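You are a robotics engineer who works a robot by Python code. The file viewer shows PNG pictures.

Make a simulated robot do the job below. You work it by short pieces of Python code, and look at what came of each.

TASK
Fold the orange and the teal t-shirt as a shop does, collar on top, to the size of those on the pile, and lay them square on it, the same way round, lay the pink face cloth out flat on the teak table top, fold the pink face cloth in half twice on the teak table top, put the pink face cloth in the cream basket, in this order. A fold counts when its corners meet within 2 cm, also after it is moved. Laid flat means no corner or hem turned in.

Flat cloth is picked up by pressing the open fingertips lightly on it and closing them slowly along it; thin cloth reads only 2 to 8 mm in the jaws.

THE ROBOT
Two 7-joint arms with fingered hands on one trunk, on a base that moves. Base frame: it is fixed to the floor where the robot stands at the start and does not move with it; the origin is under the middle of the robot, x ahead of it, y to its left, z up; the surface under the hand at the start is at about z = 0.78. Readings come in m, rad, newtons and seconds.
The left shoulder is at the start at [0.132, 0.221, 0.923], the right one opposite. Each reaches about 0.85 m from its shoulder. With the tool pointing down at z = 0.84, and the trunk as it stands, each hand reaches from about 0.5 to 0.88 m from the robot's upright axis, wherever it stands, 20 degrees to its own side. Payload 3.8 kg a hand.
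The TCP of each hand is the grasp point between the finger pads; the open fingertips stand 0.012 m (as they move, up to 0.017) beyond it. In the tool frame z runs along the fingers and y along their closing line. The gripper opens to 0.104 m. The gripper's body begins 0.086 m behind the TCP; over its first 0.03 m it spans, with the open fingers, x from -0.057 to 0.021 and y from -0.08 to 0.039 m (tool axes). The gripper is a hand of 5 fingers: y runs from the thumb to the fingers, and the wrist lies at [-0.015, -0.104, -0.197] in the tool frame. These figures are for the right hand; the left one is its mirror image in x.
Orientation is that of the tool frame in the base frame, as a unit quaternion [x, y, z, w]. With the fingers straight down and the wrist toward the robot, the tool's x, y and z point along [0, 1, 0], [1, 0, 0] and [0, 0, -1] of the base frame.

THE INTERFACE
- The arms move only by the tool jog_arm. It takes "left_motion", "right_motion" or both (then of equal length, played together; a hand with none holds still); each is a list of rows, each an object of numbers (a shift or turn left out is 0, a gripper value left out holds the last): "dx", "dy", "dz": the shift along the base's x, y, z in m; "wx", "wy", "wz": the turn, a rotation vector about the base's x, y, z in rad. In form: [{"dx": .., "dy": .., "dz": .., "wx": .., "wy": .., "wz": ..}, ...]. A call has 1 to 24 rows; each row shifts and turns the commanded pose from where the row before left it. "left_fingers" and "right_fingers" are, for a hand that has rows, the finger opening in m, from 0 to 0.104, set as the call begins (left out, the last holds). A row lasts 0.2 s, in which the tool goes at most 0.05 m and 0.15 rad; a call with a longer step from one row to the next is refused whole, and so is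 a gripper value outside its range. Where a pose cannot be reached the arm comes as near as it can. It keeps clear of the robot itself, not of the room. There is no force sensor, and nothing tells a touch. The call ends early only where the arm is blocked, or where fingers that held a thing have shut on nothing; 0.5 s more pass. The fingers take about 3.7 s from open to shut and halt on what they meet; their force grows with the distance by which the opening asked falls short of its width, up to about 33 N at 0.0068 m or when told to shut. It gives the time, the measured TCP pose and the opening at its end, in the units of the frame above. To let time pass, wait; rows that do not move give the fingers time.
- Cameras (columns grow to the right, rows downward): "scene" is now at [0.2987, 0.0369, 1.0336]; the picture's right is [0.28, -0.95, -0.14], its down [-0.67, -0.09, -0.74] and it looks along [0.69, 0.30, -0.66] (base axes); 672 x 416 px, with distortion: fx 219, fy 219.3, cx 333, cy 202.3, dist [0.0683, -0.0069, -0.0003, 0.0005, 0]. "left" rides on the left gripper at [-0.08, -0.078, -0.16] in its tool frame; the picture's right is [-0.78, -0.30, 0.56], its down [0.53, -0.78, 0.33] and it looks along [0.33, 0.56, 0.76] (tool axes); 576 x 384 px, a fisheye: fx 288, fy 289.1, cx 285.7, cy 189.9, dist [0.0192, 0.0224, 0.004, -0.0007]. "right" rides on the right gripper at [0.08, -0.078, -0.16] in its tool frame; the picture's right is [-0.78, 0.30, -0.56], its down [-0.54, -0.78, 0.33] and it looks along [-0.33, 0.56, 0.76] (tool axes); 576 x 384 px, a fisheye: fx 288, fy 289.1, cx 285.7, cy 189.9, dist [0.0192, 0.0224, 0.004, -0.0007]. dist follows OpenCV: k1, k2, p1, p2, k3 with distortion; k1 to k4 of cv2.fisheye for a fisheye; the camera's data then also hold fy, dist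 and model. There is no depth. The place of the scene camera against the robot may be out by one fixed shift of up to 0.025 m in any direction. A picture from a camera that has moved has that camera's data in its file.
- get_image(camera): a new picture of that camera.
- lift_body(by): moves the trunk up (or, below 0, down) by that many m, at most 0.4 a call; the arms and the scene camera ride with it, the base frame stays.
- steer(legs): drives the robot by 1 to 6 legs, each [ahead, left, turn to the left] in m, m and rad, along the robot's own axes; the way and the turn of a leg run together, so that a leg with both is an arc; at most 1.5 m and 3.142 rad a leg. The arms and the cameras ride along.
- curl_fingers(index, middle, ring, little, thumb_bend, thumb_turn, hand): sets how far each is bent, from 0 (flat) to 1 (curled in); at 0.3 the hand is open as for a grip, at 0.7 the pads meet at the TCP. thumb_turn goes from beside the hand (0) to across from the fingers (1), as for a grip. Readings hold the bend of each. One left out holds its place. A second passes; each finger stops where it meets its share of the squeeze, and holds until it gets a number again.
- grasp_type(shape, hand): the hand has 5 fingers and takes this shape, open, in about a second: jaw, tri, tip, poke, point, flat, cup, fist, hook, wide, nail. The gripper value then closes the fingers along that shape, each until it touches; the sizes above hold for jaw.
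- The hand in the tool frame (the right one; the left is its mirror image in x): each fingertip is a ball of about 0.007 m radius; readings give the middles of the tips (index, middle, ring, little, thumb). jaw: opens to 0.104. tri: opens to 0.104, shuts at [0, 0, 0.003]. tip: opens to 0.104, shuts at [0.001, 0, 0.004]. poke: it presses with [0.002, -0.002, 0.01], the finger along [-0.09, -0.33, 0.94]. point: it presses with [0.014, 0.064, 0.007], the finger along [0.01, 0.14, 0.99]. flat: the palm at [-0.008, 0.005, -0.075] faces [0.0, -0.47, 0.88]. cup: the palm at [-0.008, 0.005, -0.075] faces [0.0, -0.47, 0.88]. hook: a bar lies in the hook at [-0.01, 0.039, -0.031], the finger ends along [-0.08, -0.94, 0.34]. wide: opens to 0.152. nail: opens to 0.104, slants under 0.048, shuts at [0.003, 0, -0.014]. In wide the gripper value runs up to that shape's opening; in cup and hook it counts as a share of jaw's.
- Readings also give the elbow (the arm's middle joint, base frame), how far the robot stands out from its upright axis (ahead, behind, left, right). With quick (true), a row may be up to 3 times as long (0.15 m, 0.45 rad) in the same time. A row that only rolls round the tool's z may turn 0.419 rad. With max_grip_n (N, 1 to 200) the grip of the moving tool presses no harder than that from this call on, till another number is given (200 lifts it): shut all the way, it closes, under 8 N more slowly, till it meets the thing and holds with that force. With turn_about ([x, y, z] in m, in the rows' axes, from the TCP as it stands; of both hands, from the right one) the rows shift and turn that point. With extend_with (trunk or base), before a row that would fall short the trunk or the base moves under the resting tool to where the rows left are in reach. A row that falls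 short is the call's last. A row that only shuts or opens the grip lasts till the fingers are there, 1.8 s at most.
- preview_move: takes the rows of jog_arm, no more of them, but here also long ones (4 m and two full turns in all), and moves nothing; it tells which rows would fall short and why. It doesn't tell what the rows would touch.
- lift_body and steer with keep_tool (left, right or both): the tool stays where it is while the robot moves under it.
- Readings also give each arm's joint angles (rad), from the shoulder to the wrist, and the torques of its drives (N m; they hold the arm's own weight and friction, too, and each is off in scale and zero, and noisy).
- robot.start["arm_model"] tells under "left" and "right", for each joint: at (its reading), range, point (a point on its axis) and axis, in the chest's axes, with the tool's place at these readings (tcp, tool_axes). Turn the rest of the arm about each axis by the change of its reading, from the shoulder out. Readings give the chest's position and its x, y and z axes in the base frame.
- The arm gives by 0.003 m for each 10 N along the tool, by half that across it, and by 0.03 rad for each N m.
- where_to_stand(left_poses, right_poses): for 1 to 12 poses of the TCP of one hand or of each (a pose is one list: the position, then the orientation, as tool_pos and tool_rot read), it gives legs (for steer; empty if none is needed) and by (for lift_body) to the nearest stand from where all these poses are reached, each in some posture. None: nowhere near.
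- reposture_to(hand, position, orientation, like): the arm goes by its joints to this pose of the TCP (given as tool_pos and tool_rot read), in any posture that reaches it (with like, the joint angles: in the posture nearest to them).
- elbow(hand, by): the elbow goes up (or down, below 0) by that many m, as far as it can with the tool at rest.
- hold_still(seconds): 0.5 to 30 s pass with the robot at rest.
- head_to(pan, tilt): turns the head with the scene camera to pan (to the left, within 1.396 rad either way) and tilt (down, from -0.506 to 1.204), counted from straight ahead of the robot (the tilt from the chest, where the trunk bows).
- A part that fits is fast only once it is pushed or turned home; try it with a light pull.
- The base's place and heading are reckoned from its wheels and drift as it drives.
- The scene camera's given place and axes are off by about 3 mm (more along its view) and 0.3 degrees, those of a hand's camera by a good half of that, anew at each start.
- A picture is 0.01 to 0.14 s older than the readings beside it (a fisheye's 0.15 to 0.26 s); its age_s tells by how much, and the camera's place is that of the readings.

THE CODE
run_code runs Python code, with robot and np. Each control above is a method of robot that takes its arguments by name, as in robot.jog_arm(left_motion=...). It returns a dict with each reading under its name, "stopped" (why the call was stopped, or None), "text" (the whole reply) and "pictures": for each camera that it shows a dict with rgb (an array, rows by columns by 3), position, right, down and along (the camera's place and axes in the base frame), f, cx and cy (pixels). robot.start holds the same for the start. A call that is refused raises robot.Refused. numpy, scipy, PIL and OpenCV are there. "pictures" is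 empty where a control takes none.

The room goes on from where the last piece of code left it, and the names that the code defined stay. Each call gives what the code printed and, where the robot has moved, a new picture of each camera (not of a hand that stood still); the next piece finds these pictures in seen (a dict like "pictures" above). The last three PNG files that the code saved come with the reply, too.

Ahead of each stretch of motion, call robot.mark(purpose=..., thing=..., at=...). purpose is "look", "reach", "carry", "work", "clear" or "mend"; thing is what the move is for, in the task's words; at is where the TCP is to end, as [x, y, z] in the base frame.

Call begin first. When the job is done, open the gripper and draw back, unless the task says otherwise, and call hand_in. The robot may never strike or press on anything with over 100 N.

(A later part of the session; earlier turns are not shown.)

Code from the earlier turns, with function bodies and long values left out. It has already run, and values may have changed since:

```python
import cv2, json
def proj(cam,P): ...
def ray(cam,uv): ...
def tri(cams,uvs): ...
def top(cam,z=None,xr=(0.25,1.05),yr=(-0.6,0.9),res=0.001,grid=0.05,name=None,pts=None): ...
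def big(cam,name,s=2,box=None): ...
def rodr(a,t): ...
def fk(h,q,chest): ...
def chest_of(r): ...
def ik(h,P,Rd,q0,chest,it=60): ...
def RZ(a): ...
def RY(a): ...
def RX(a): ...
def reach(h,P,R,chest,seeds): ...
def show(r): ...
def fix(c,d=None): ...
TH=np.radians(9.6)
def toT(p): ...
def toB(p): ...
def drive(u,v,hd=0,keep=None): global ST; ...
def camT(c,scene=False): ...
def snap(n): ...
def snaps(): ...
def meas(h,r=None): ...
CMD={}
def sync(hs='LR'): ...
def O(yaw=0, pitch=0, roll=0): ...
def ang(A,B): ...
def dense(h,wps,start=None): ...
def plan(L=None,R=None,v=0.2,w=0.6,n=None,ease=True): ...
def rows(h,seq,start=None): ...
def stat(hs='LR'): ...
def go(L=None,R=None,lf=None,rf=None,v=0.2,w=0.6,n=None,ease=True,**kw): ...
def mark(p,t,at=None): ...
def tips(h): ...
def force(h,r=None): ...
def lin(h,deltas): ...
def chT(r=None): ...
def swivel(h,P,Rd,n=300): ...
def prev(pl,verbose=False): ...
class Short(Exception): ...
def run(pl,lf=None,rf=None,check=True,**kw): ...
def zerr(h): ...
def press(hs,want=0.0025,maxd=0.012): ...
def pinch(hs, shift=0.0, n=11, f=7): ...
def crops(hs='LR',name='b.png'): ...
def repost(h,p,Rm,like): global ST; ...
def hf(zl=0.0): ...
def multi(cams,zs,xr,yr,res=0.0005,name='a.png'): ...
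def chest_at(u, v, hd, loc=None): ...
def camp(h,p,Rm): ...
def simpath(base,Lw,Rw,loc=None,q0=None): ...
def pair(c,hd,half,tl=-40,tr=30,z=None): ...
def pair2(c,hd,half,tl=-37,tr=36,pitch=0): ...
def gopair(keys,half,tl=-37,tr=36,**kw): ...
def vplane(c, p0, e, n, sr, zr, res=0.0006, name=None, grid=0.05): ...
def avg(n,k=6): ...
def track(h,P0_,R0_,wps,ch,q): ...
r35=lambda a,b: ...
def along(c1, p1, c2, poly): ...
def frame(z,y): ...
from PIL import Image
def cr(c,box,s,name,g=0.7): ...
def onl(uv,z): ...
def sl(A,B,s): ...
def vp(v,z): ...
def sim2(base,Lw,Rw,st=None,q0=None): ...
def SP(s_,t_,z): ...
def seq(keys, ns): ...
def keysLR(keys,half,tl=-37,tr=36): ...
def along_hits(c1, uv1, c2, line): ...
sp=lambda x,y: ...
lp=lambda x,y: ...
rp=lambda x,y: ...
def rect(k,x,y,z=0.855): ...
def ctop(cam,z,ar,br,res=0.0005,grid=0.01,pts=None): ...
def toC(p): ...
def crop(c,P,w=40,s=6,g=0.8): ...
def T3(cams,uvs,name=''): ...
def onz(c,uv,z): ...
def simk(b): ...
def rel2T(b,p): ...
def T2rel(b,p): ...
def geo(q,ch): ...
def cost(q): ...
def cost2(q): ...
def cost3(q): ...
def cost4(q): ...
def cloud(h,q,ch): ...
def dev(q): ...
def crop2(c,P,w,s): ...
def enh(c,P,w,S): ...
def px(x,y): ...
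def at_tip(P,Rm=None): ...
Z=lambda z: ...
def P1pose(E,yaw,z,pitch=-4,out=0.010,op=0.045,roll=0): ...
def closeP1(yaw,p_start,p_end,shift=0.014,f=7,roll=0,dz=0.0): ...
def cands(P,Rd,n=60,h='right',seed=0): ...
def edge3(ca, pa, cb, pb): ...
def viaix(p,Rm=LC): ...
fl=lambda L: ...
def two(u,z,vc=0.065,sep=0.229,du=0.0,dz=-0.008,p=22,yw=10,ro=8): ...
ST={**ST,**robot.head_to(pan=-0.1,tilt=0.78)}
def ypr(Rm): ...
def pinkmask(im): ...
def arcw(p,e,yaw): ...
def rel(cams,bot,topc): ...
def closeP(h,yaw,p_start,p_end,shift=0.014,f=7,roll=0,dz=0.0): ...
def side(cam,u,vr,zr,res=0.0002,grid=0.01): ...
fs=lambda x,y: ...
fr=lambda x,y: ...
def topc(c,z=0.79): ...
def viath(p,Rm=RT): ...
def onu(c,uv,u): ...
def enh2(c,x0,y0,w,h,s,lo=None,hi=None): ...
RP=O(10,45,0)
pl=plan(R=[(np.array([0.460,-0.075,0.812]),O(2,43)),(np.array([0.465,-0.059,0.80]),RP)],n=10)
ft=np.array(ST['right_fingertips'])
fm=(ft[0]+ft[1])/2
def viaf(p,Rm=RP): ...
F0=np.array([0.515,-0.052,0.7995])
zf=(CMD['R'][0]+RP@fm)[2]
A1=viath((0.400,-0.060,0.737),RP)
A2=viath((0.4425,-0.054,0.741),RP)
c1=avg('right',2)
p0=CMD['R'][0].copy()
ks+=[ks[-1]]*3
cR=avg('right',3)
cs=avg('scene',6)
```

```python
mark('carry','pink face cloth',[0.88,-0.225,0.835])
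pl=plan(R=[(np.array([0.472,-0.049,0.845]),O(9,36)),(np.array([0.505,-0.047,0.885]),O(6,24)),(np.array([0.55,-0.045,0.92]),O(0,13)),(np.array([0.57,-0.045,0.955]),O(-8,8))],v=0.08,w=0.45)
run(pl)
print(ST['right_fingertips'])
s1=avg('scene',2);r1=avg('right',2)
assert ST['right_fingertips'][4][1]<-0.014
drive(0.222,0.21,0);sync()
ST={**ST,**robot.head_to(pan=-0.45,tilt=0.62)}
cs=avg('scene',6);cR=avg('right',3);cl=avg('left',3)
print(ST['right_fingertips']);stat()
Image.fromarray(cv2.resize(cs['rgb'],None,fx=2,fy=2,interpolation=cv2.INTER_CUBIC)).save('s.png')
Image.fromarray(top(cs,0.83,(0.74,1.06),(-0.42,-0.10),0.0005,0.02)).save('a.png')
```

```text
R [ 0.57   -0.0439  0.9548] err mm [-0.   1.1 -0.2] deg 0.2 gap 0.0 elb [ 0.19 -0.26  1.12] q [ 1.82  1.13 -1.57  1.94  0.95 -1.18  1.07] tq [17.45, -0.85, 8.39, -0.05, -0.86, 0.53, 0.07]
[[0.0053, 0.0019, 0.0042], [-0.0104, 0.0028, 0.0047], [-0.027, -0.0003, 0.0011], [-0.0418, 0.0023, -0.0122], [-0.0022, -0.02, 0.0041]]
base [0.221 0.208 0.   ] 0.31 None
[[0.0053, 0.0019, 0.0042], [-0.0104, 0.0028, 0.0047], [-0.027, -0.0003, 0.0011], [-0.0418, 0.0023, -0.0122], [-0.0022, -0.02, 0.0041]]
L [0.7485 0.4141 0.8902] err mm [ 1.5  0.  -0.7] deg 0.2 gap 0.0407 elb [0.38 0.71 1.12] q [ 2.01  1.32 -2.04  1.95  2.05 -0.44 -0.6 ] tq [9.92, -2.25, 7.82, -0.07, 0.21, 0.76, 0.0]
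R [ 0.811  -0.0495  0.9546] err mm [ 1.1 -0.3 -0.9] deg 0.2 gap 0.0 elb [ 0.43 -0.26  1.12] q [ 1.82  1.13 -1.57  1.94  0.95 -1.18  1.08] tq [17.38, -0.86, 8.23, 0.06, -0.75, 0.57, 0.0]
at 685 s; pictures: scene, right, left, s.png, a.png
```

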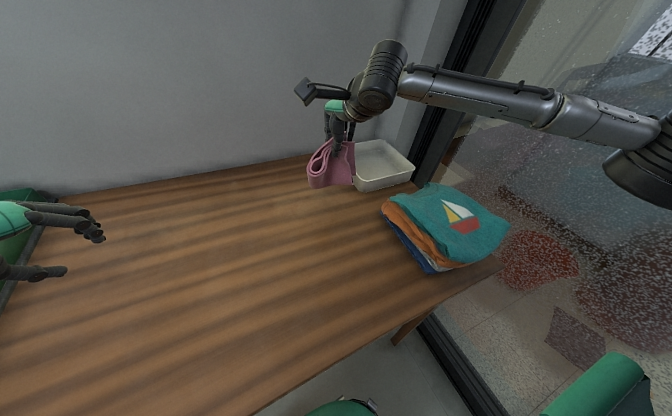

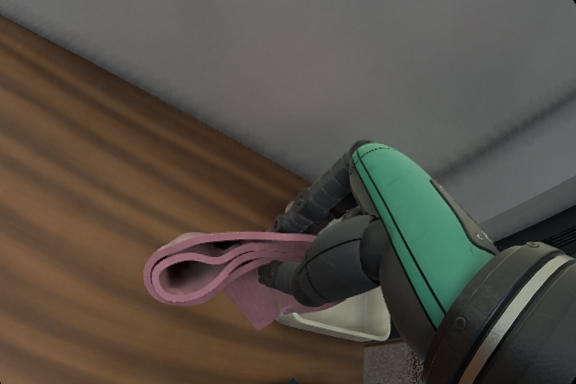

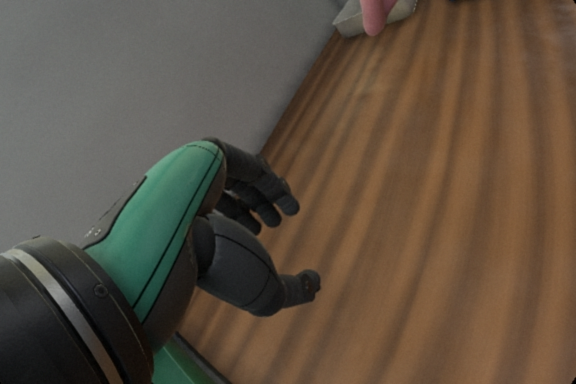

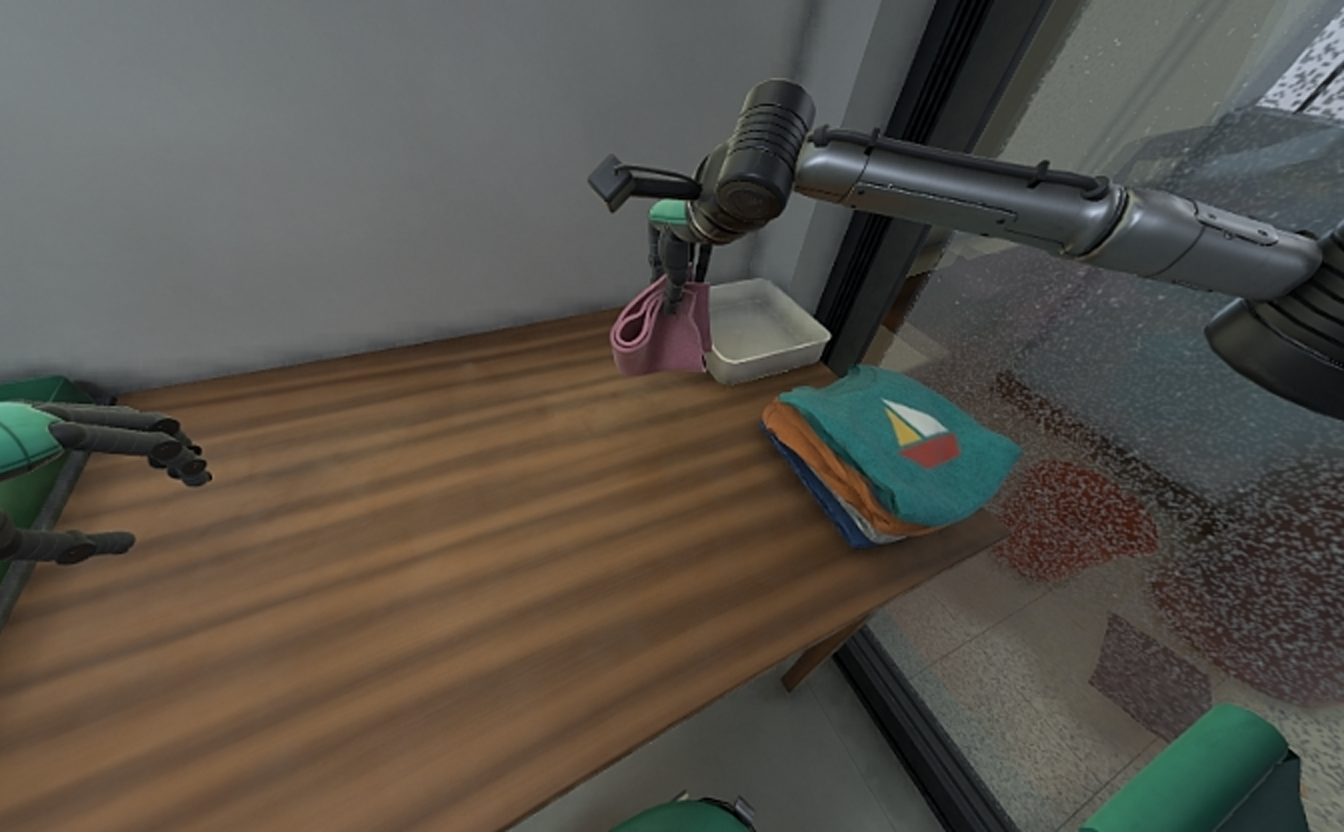

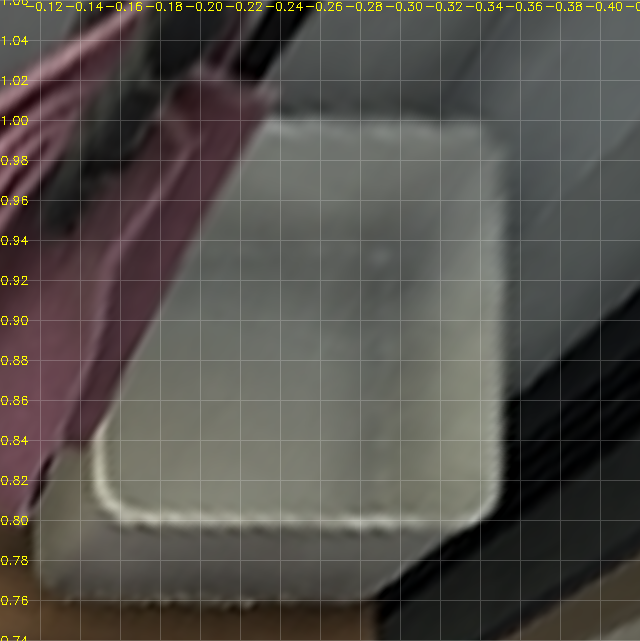

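```python
Ph=CMD['R'][0]-Z(0.04)
Image.fromarray(np.hstack([crop(cs,Ph,40,9),crop(s1,np.array([0.57,-0.044,0.915]),40,9)])).save('a.png')
Image.fromarray(enh(cR,Ph+np.array([0,0.01,0.01]),105,840)).save('b.png')
bx=toT([*ST['robot x, y, heading'][:2],0]);B0=(bx[0],bx[1],np.degrees(ST['robot x, y, heading'][2]-TH));ch=chest_at(*B0)
Image.fromarray(side(cs,0.812,(-0.15,0.06),(0.80,1.01),0.0003)).save('c.png')
```

```text
origin 140 146 scale 4.0
at 685 s; pictures: a.png, b.png, c.png
```

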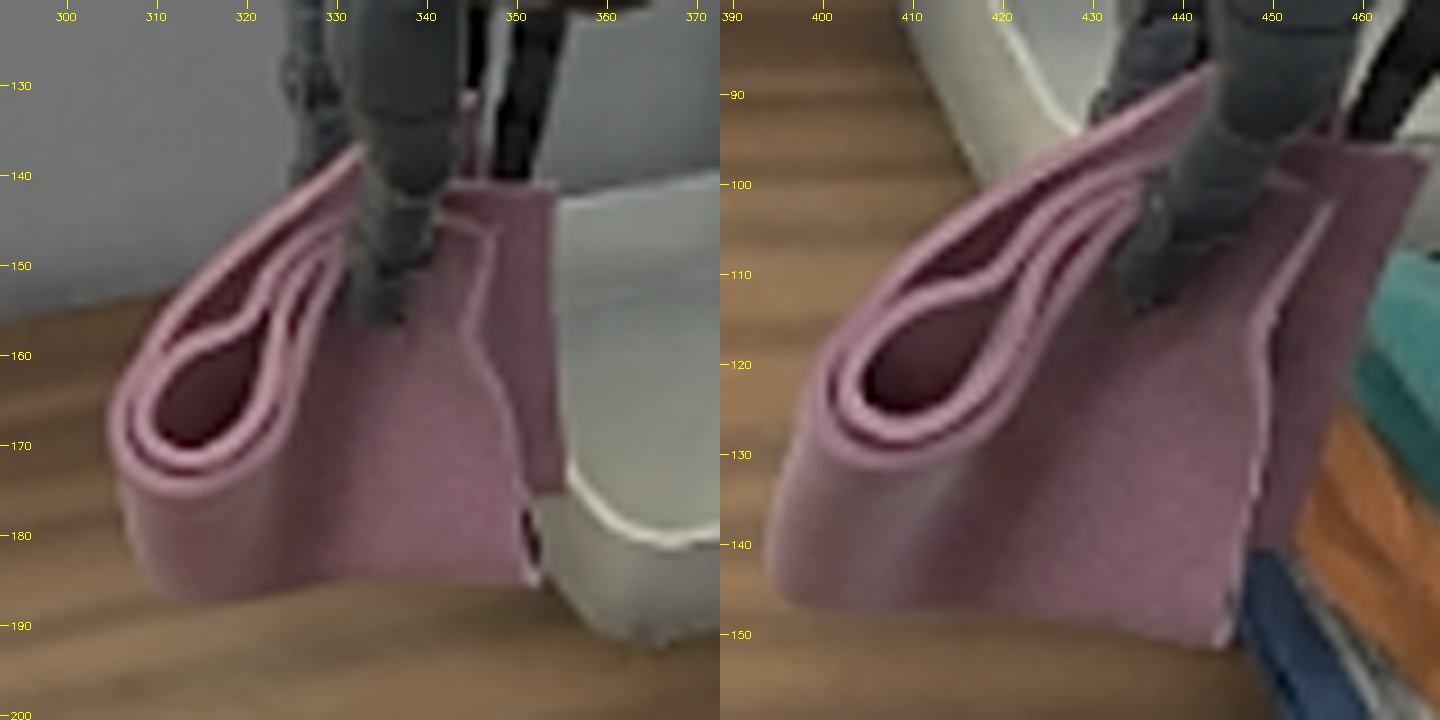

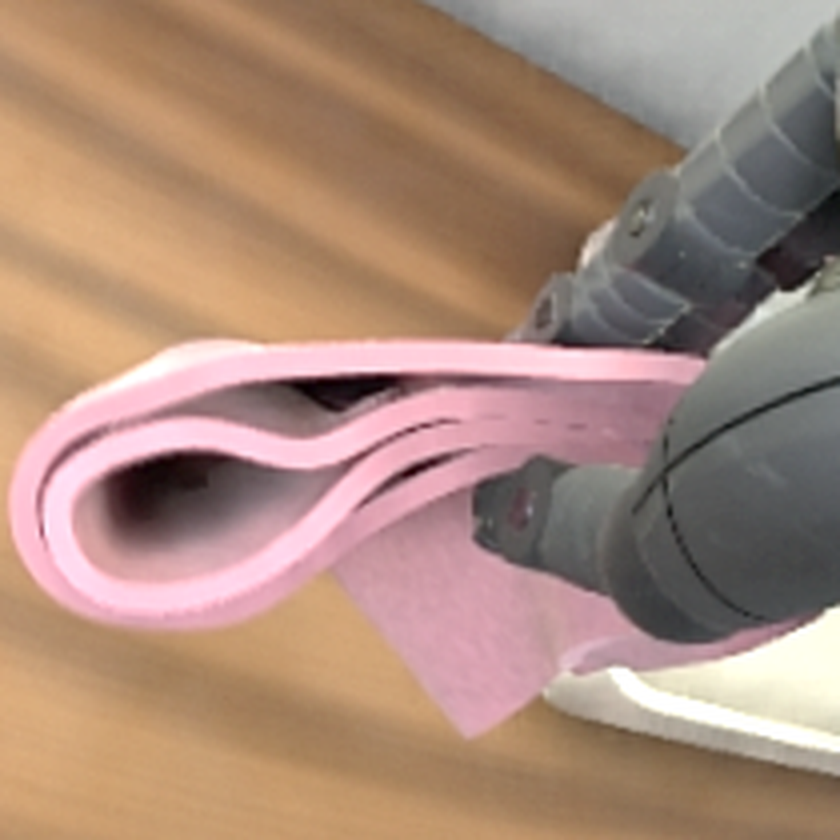

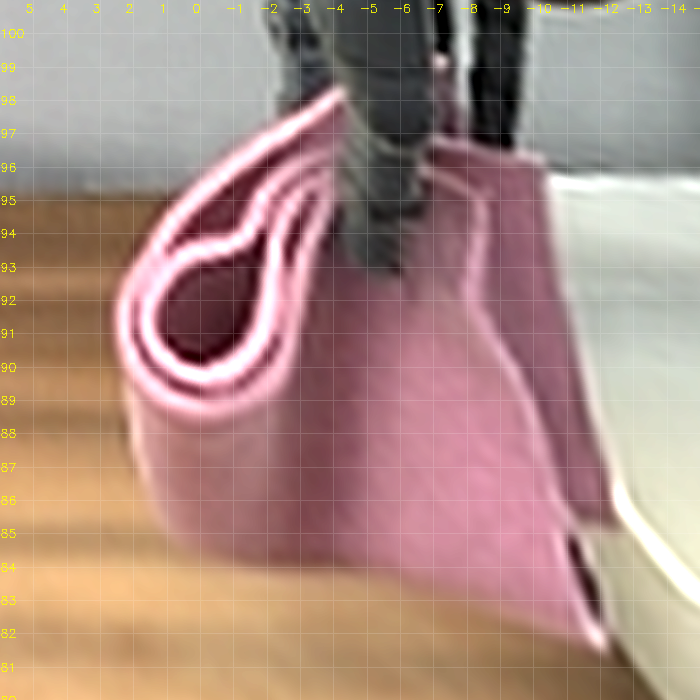

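```python
K=[(np.array([0.85,-0.165,0.968]),O(-45,26)),(np.array([0.875,-0.275,0.955]),O(-74,42))]
land=[(np.array([0.876,-0.285,0.89]),O(-74,44)),(np.array([0.878,-0.255,0.85]),O(-74,42)),(np.array([0.879,-0.234,0.815]),O(-74,25)),(np.array([0.872,-0.205,0.825]),O(-74,10)),(np.array([0.86,-0.19,0.90]),O(-70,15))]
print(prev(plan(R=K+land),True))
sim2(B0,None,K+land)
go(R=K,v=0.12,w=0.5)
print(ST['right_fingertips'])
cs=avg('scene',6);cR=avg('right',3)
Image.fromarray(crop(cs,np.array([0.88,-0.25,0.88]),50,9)).save('a.png')
```

```text
every row is in reach
True
R 0 e0.000 m0.49(j6) elb [ 0.45 -0.25  1.11] wr [ 0.71 -0.05  1.1 ] q [ 1.79  1.05 -1.64  1.8   0.48 -1.52  1.59]
R 1 e0.000 m0.28(j6) elb [ 0.5  -0.2   1.09] wr [ 0.8  -0.08  1.03] q [ 1.71  0.81 -1.73  1.29  0.26 -1.73  1.81]
R 2 e0.000 m0.34(j6) elb [ 0.51 -0.19  1.07] wr [ 0.8  -0.09  0.96] q [ 1.6   0.76 -1.78  1.19  0.21 -1.67  1.93]
R 3 e0.000 m0.33(j6) elb [ 0.52 -0.17  1.05] wr [ 0.81 -0.06  0.93] q [ 1.53  0.67 -1.77  1.12  0.23 -1.67  1.98]
R 4 e0.000 m0.44(j6) elb [ 0.52 -0.17  1.05] wr [ 0.82 -0.07  0.95] q [ 1.51  0.68 -1.65  1.1   0.44 -1.56  1.9 ]
R 5 e0.000 m0.45(j6) elb [ 0.51 -0.18  1.06] wr [ 0.82 -0.08  1.  ] q [ 1.54  0.73 -1.53  1.15  0.66 -1.56  1.79]
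R 6 e0.000 m0.30(j6) elb [ 0.5  -0.2   1.09] wr [ 0.79 -0.05  1.06] q [ 1.64  0.82 -1.54  1.38  0.62 -1.7   1.75]
R [ 0.8762 -0.2754  0.9546] err mm [ 1.2 -0.4 -0.4] deg 0.3 gap 0.0 elb [ 0.51 -0.2   1.09] q [ 1.71  0.8  -1.73  1.28  0.25 -1.73  1.8 ] tq [23.61, -0.36, 6.4, -0.42, -1.31, -0.47, 0.03]
[[0.0059, 0.0023, 0.0043], [-0.011, 0.0028, 0.0059], [-0.0281, 0.0013, 0.0007], [-0.0418, 0.0023, -0.0122], [-0.0052, -0.0196, 0.0039]]
at 689 s; pictures: scene, right, a.png
```

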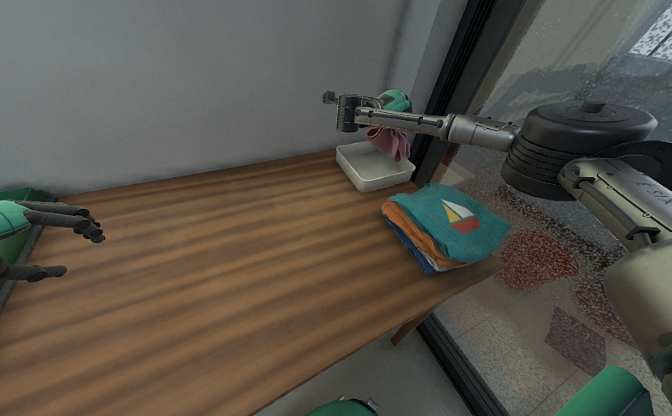

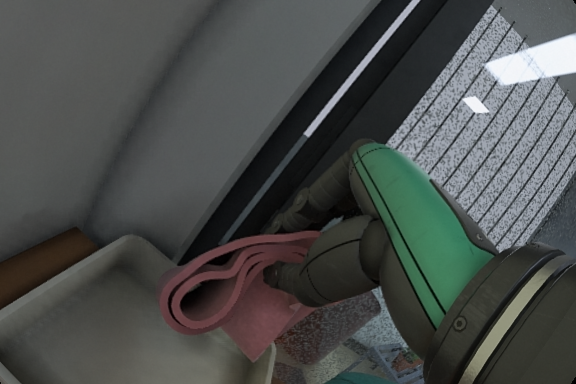

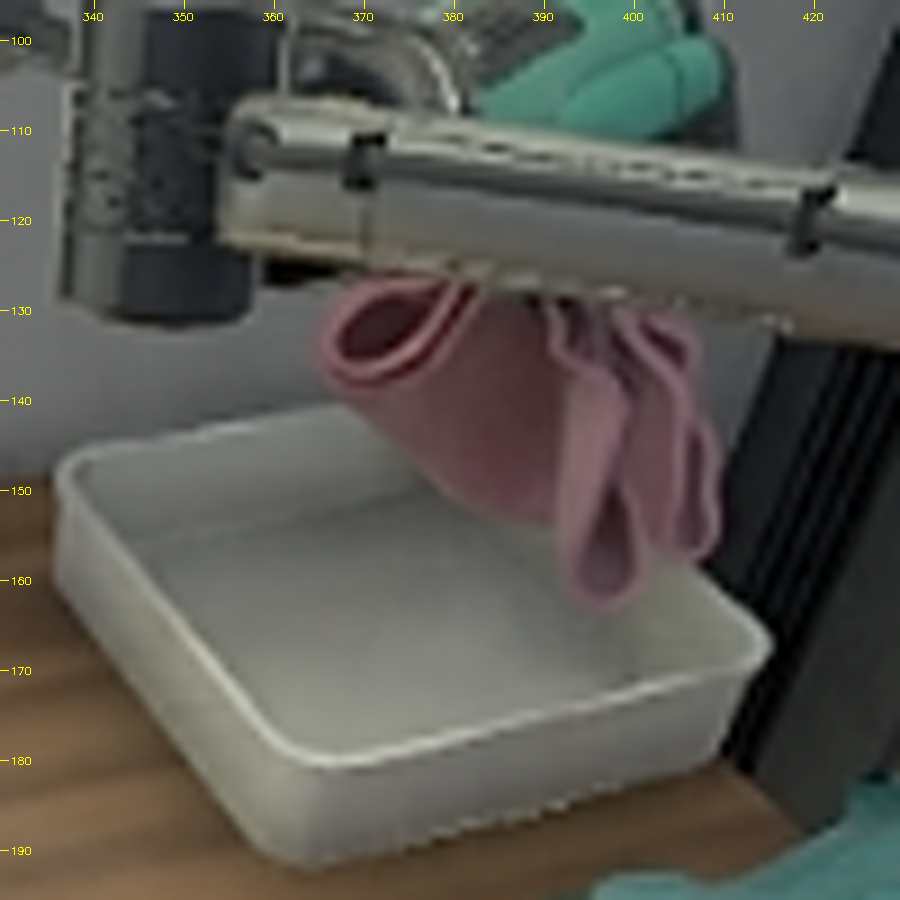

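```python
Image.fromarray(enh(cR,np.array([0.88,-0.27,0.88]),100,900)).save('b.png')
lo,e=tri([cs,cR],[(393.5,160),(254,361)]);print('lower half corner',lo.round(3),e)
print('upper half corner at u .83',onu(cs,(407,157.5),0.83).round(3),onu(cs,(407,157.5),0.85).round(3))
print('closed edge near end',tri([cs,cR],[(366,136),(163,318)]))
print('rim far-right corner',tri([cs,cR],[(369,140.5),(133,237)]),onz(cR,(133,237),0.83).round(3))
Image.fromarray(np.hstack([top(cs,0.83,(0.76,1.04),(-0.40,-0.12),0.0004,0.02),top(cR,0.83,(0.76,1.04),(-0.40,-0.12),0.0004,0.02)])).save('a.png')
```

```text
origin 115 211 scale 4.5
lower half corner [ 0.829 -0.269  0.859] [0.0002, 0.0002]
upper half corner at u .83 [ 0.83  -0.322  0.856] [ 0.85  -0.346  0.838]
closed edge near end (array([ 0.90850465, -0.20642161,  0.90680884]), [0.0009, 0.0009])
rim far-right corner (array([ 0.96601115, -0.27507825,  0.86374543]), [0.015, 0.015]) [ 0.986 -0.344  0.83 ]
at 689 s; pictures: b.png, a.png
```

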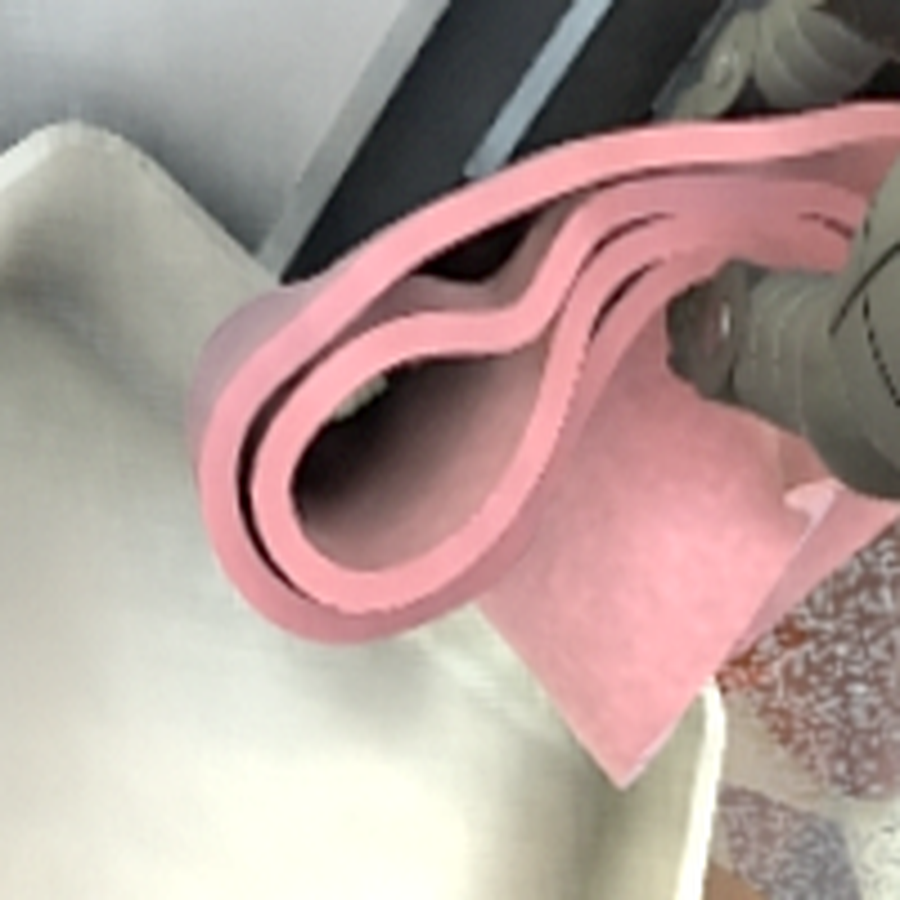

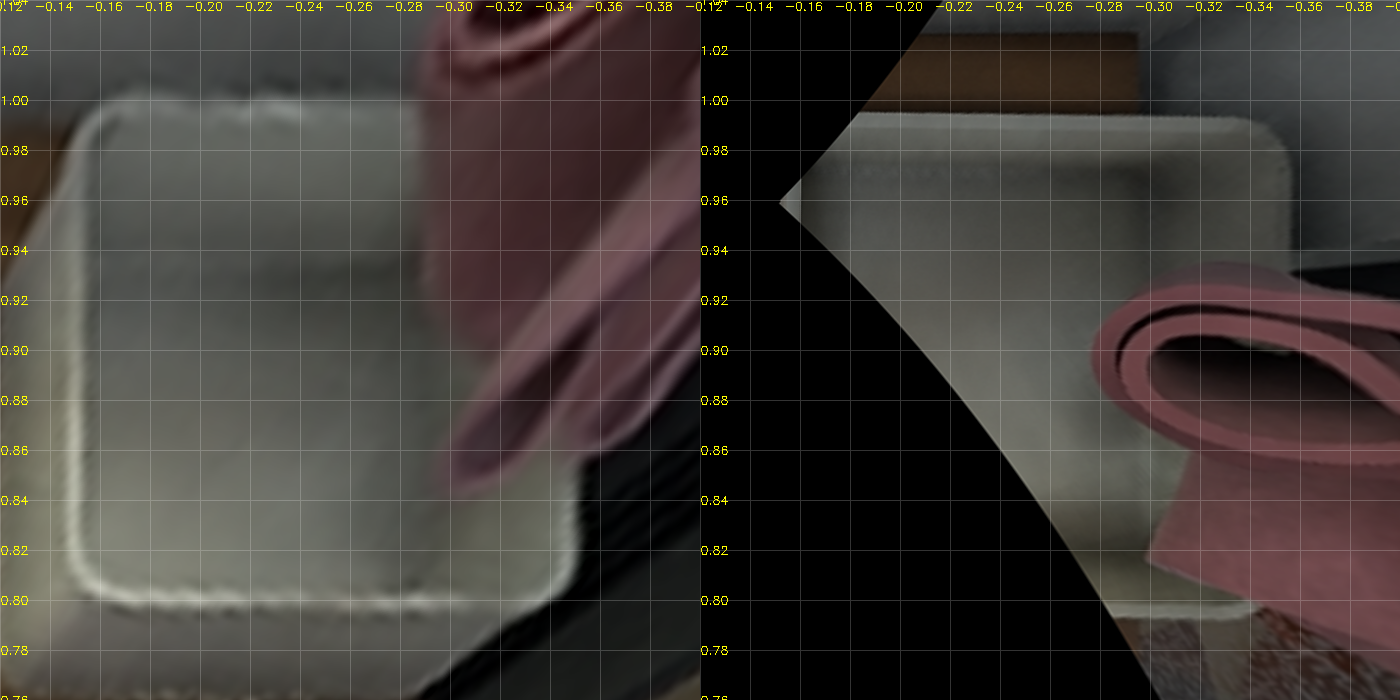

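```python
def vline(ca,pa,cb,pb):
    A=[];b=[]
    for c,ps in ((ca,pa),(cb,pb)):
        for p in ps:
            d=ray(c,p)[0][:2];n=np.array([-d[1],d[0]])/np.linalg.norm(d);A.append(n);b.append(n@c['position'][:2])
    x=np.linalg.lstsq(np.array(A),np.array(b),rcond=None)[0];return x.round(3),(np.array(A)@x-b).round(3)
print('wall/frame edge',vline(cs,[(414.5,135),(408.5,155)],cR,[(115+445/4.5,211),(115+282/4.5,211+275/4.5)]))
im=cv2.resize(cR['rgb'],None,fx=2,fy=2);im=(255*(im/255.)**0.7).astype(np.uint8)
for v,col in ((-0.36,(255,0,0)),(-0.40,(0,255,0)),(-0.44,(0,0,255))):
    for z in np.arange(0.78,1.2,0.02):
        u_=proj(cR,np.array([1.055,v,z]))*2;cv2.circle(im,(int(u_[0]),int(u_[1])),3,col,-1)
Image.fromarray(im).save('a.png')
```

```text
wall/frame edge (array([ 0.936, -0.445]), array([-0.003,  0.003, -0.004,  0.004]))
at 689 s; pictures: a.png
```

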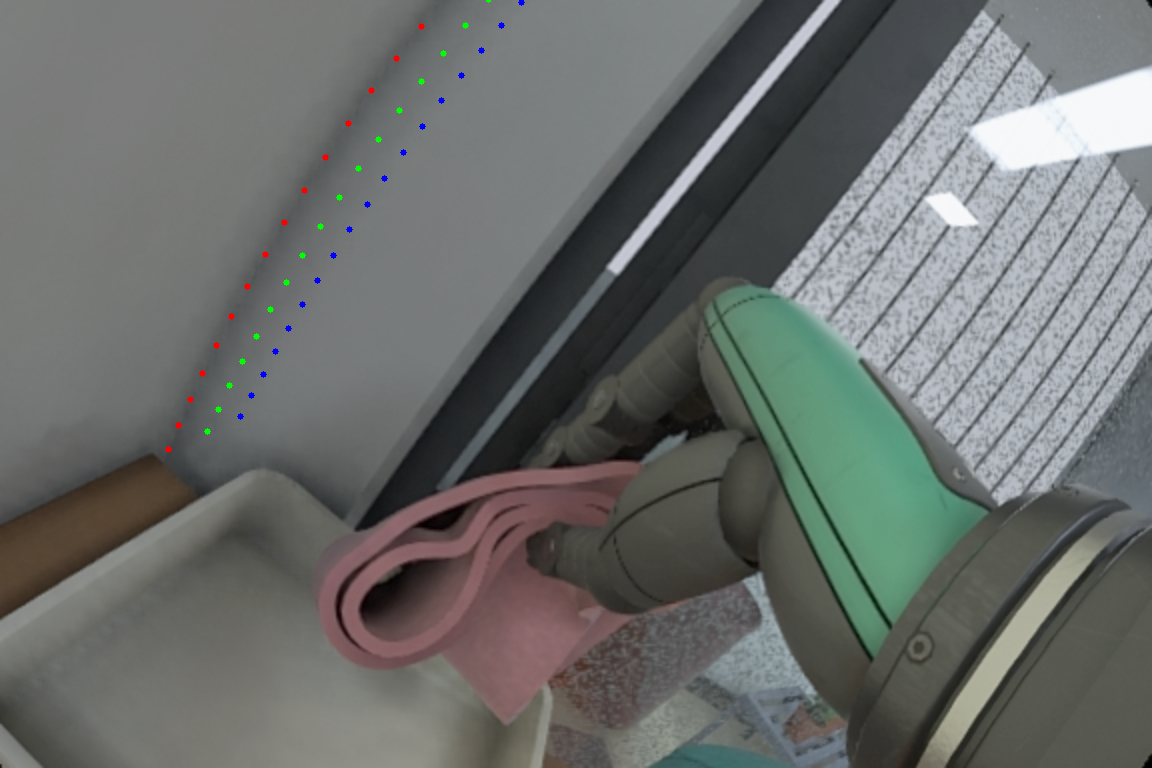

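```python
mark('carry','pink face cloth',[0.875,-0.232,0.815])
K=[(np.array([0.918,-0.308,0.935]),O(-74,43)),(np.array([0.921,-0.308,0.895]),O(-74,44)),(np.array([0.908,-0.285,0.878]),O(-74,44))]
go(R=K,v=0.07)
print(ST['right_fingertips'])
cs=avg('scene',6);cR=avg('right',3)
Image.fromarray(crop(cs,np.array([0.89,-0.25,0.84]),50,9)).save('a.png')
Image.fromarray(enh(cR,np.array([0.91,-0.27,0.85]),115,900)).save('b.png')
```

```text
R [ 0.9093 -0.2846  0.8775] err mm [ 1.3  0.4 -0.5] deg 0.2 gap 0.0 elb [ 0.53 -0.15  1.05] q [ 1.55  0.61 -1.75  0.91  0.21 -1.55  1.91] tq [23.96, 0.32, 4.81, -0.81, -1.11, -0.48, 0.01]
[[0.0059, 0.0023, 0.0043], [-0.0115, 0.0045, 0.0064], [-0.0281, 0.0013, 0.0007], [-0.0418, 0.0023, -0.0122], [-0.0052, -0.0196, 0.0039]]
origin 138 165 scale 3.9130434782608696
at 691 s; pictures: scene, right, a.png, b.png
```

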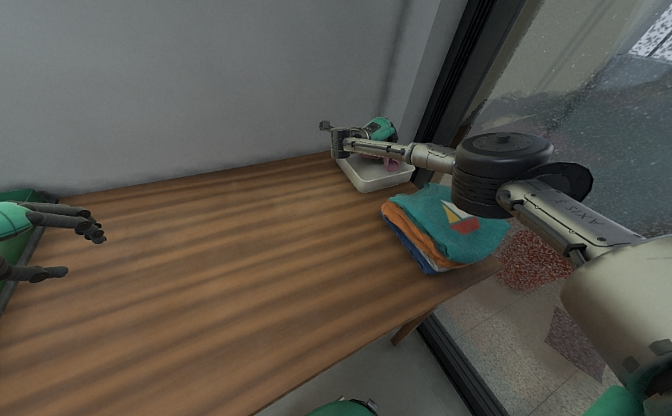

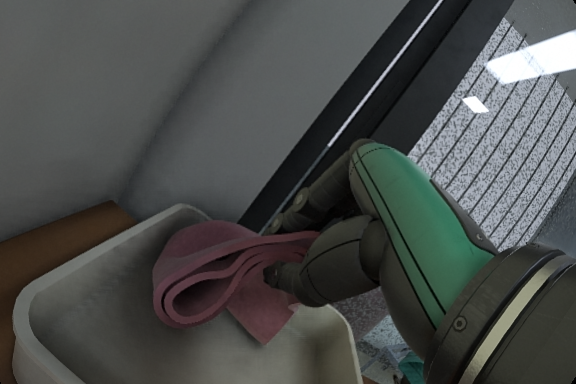

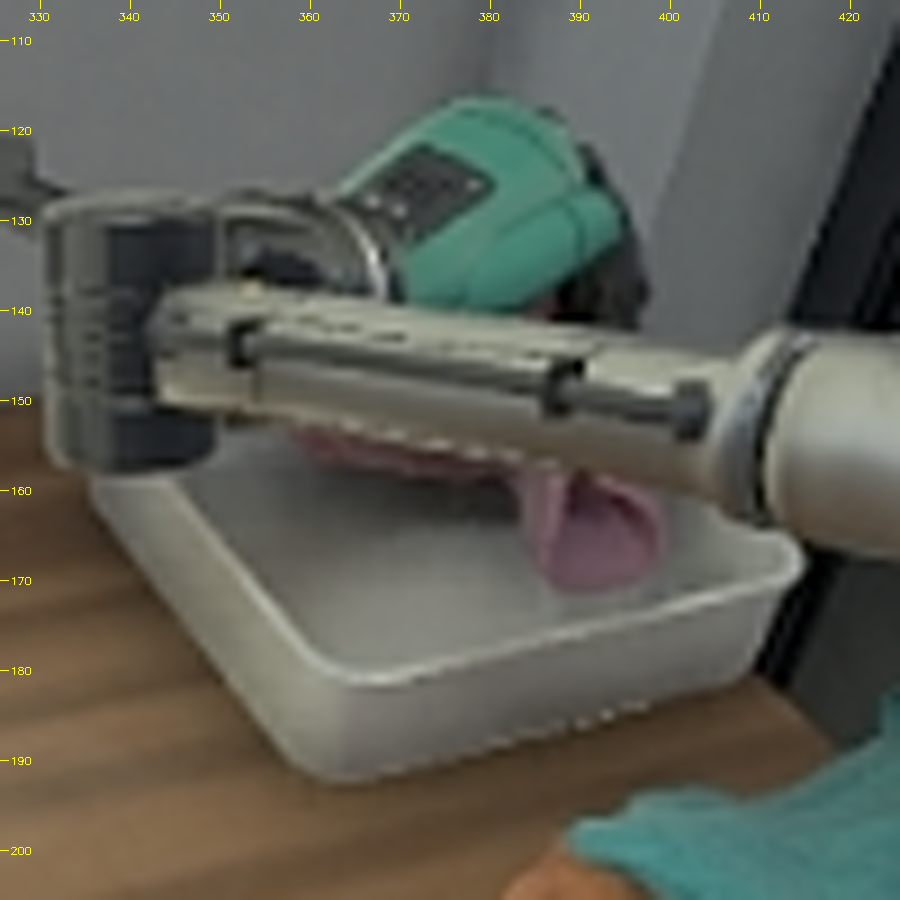

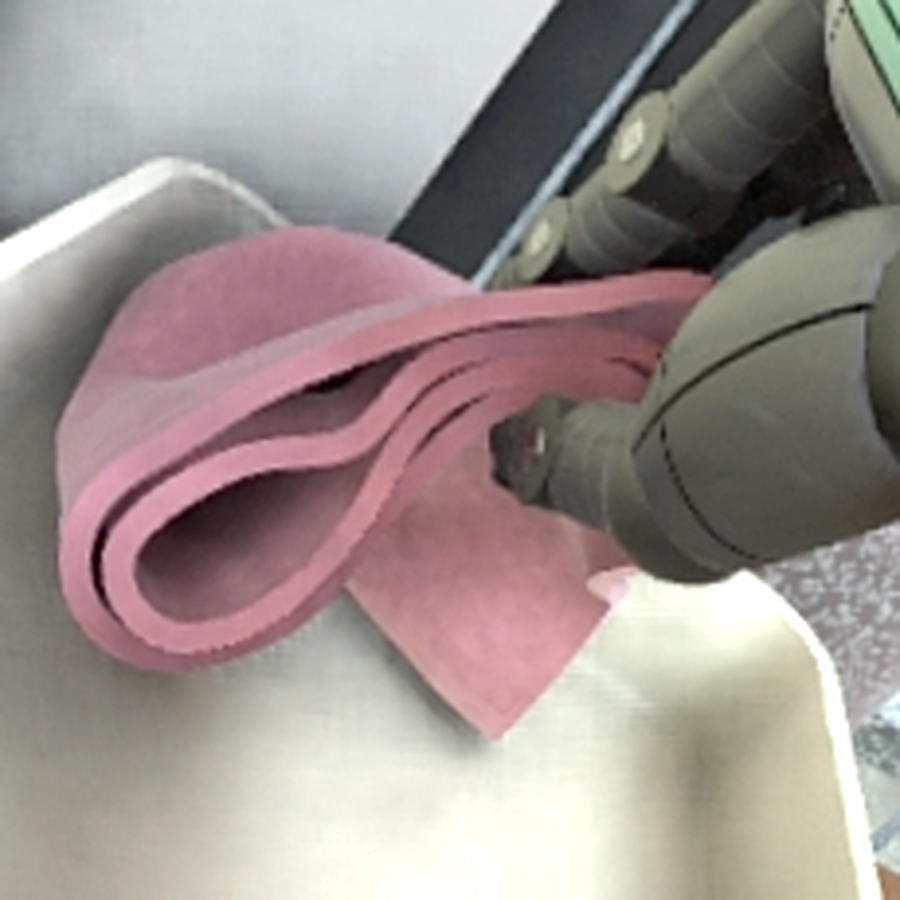

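```python
print(tri([cs,cR],[(387.5,170.5),(265,354)]))
K=[(np.array([0.889,-0.246,0.870]),O(-74,42)),(np.array([0.872,-0.213,0.855]),O(-74,35))]
go(R=K,v=0.07)
print(ST['right_fingertips'])
cs=avg('scene',6);cR=avg('right',3)
Image.fromarray(crop(cs,np.array([0.89,-0.25,0.84]),50,9)).save('a.png')
Image.fromarray(enh(cR,np.array([0.90,-0.24,0.84]),115,900)).save('b.png')
```

```text
(array([ 0.8600688 , -0.28734183,  0.7926433 ]), [0.0029, 0.0029])
R [ 0.8732 -0.2135  0.8543] err mm [ 1.2 -0.5 -0.7] deg 0.3 gap 0.0 elb [ 0.52 -0.17  1.06] q [ 1.55  0.67 -1.7   1.21  0.33 -1.73  1.94] tq [22.69, 0.28, 6.14, -0.53, -1.08, -0.44, 0.04]
[[0.0059, 0.0023, 0.0043], [-0.0112, 0.0026, 0.0058], [-0.0281, 0.0013, 0.0007], [-0.0418, 0.0023, -0.0122], [-0.0052, -0.0196, 0.0039]]
origin 133 102 scale 3.9130434782608696
at 693 s; pictures: scene, right, a.png, b.png
```

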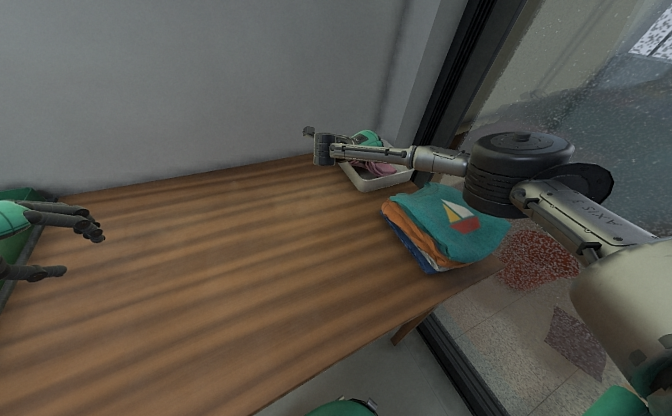

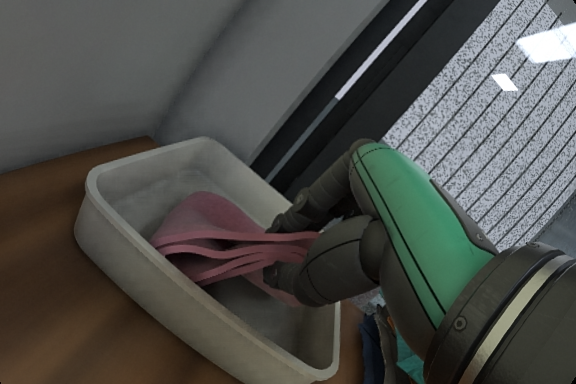

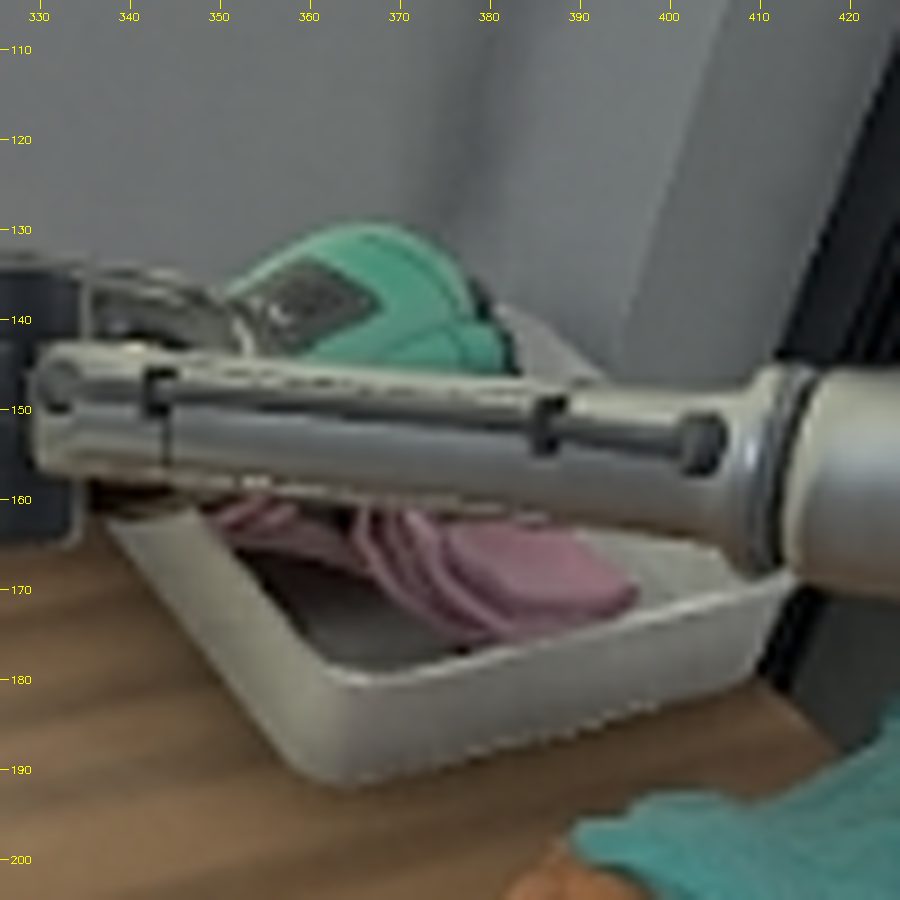

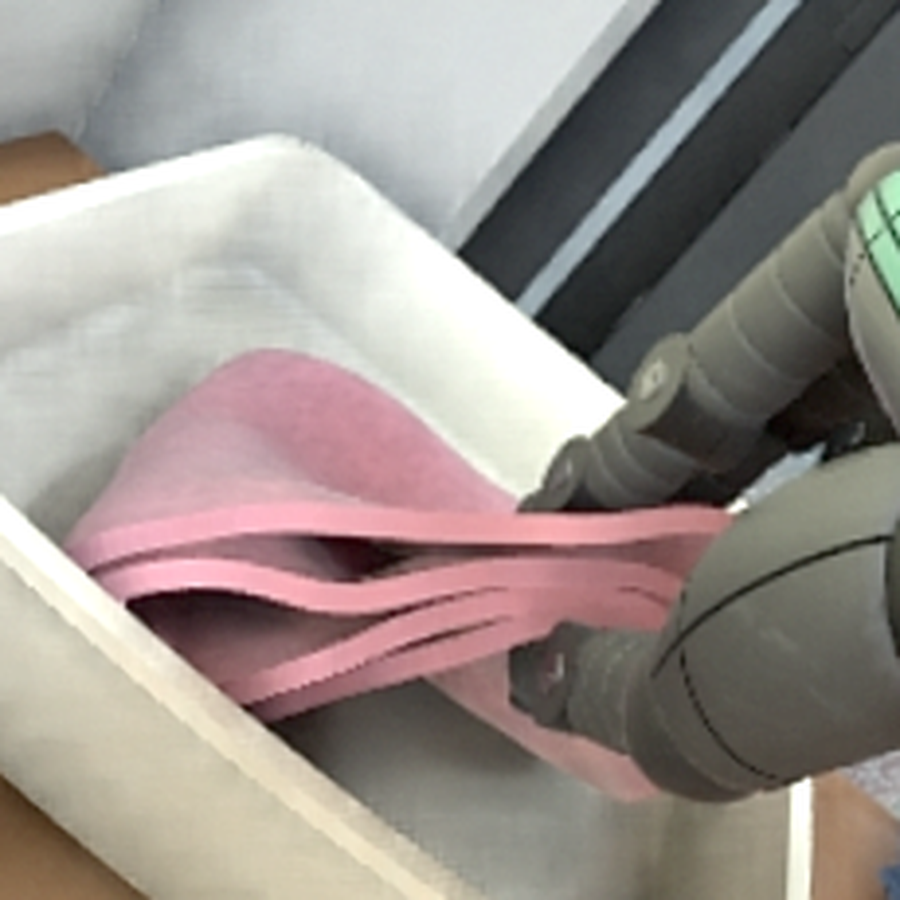

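```python
K=[(np.array([0.868,-0.218,0.835]),O(-74,30)),(np.array([0.867,-0.229,0.816]),O(-74,24))]
go(R=K,v=0.05)
print(ST['right_fingertips'])
cs=avg('scene',6);cR=avg('right',3)
Image.fromarray(crop(cs,np.array([0.89,-0.25,0.84]),50,9)).save('a.png')
Image.fromarray(enh(cR,np.array([0.90,-0.24,0.81]),125,900)).save('b.png')
```

```text
R [ 0.8683 -0.2291  0.8154] err mm [ 1.3 -0.1 -0.6] deg 0.3 gap 0.0 elb [ 0.51 -0.18  1.05] q [ 1.5   0.72 -1.62  1.18  0.44 -1.6   1.9 ] tq [22.96, 0.76, 6.24, -0.22, -0.82, -0.37, 0.03]
[[0.0057, 0.0017, 0.0039], [-0.0116, 0.0033, 0.0054], [-0.0283, -0.0003, 0.0002], [-0.0418, 0.0023, -0.0122], [-0.0038, -0.0192, 0.0042]]
origin 121 83 scale 3.6
at 695 s; pictures: scene, right, a.png, b.png
```

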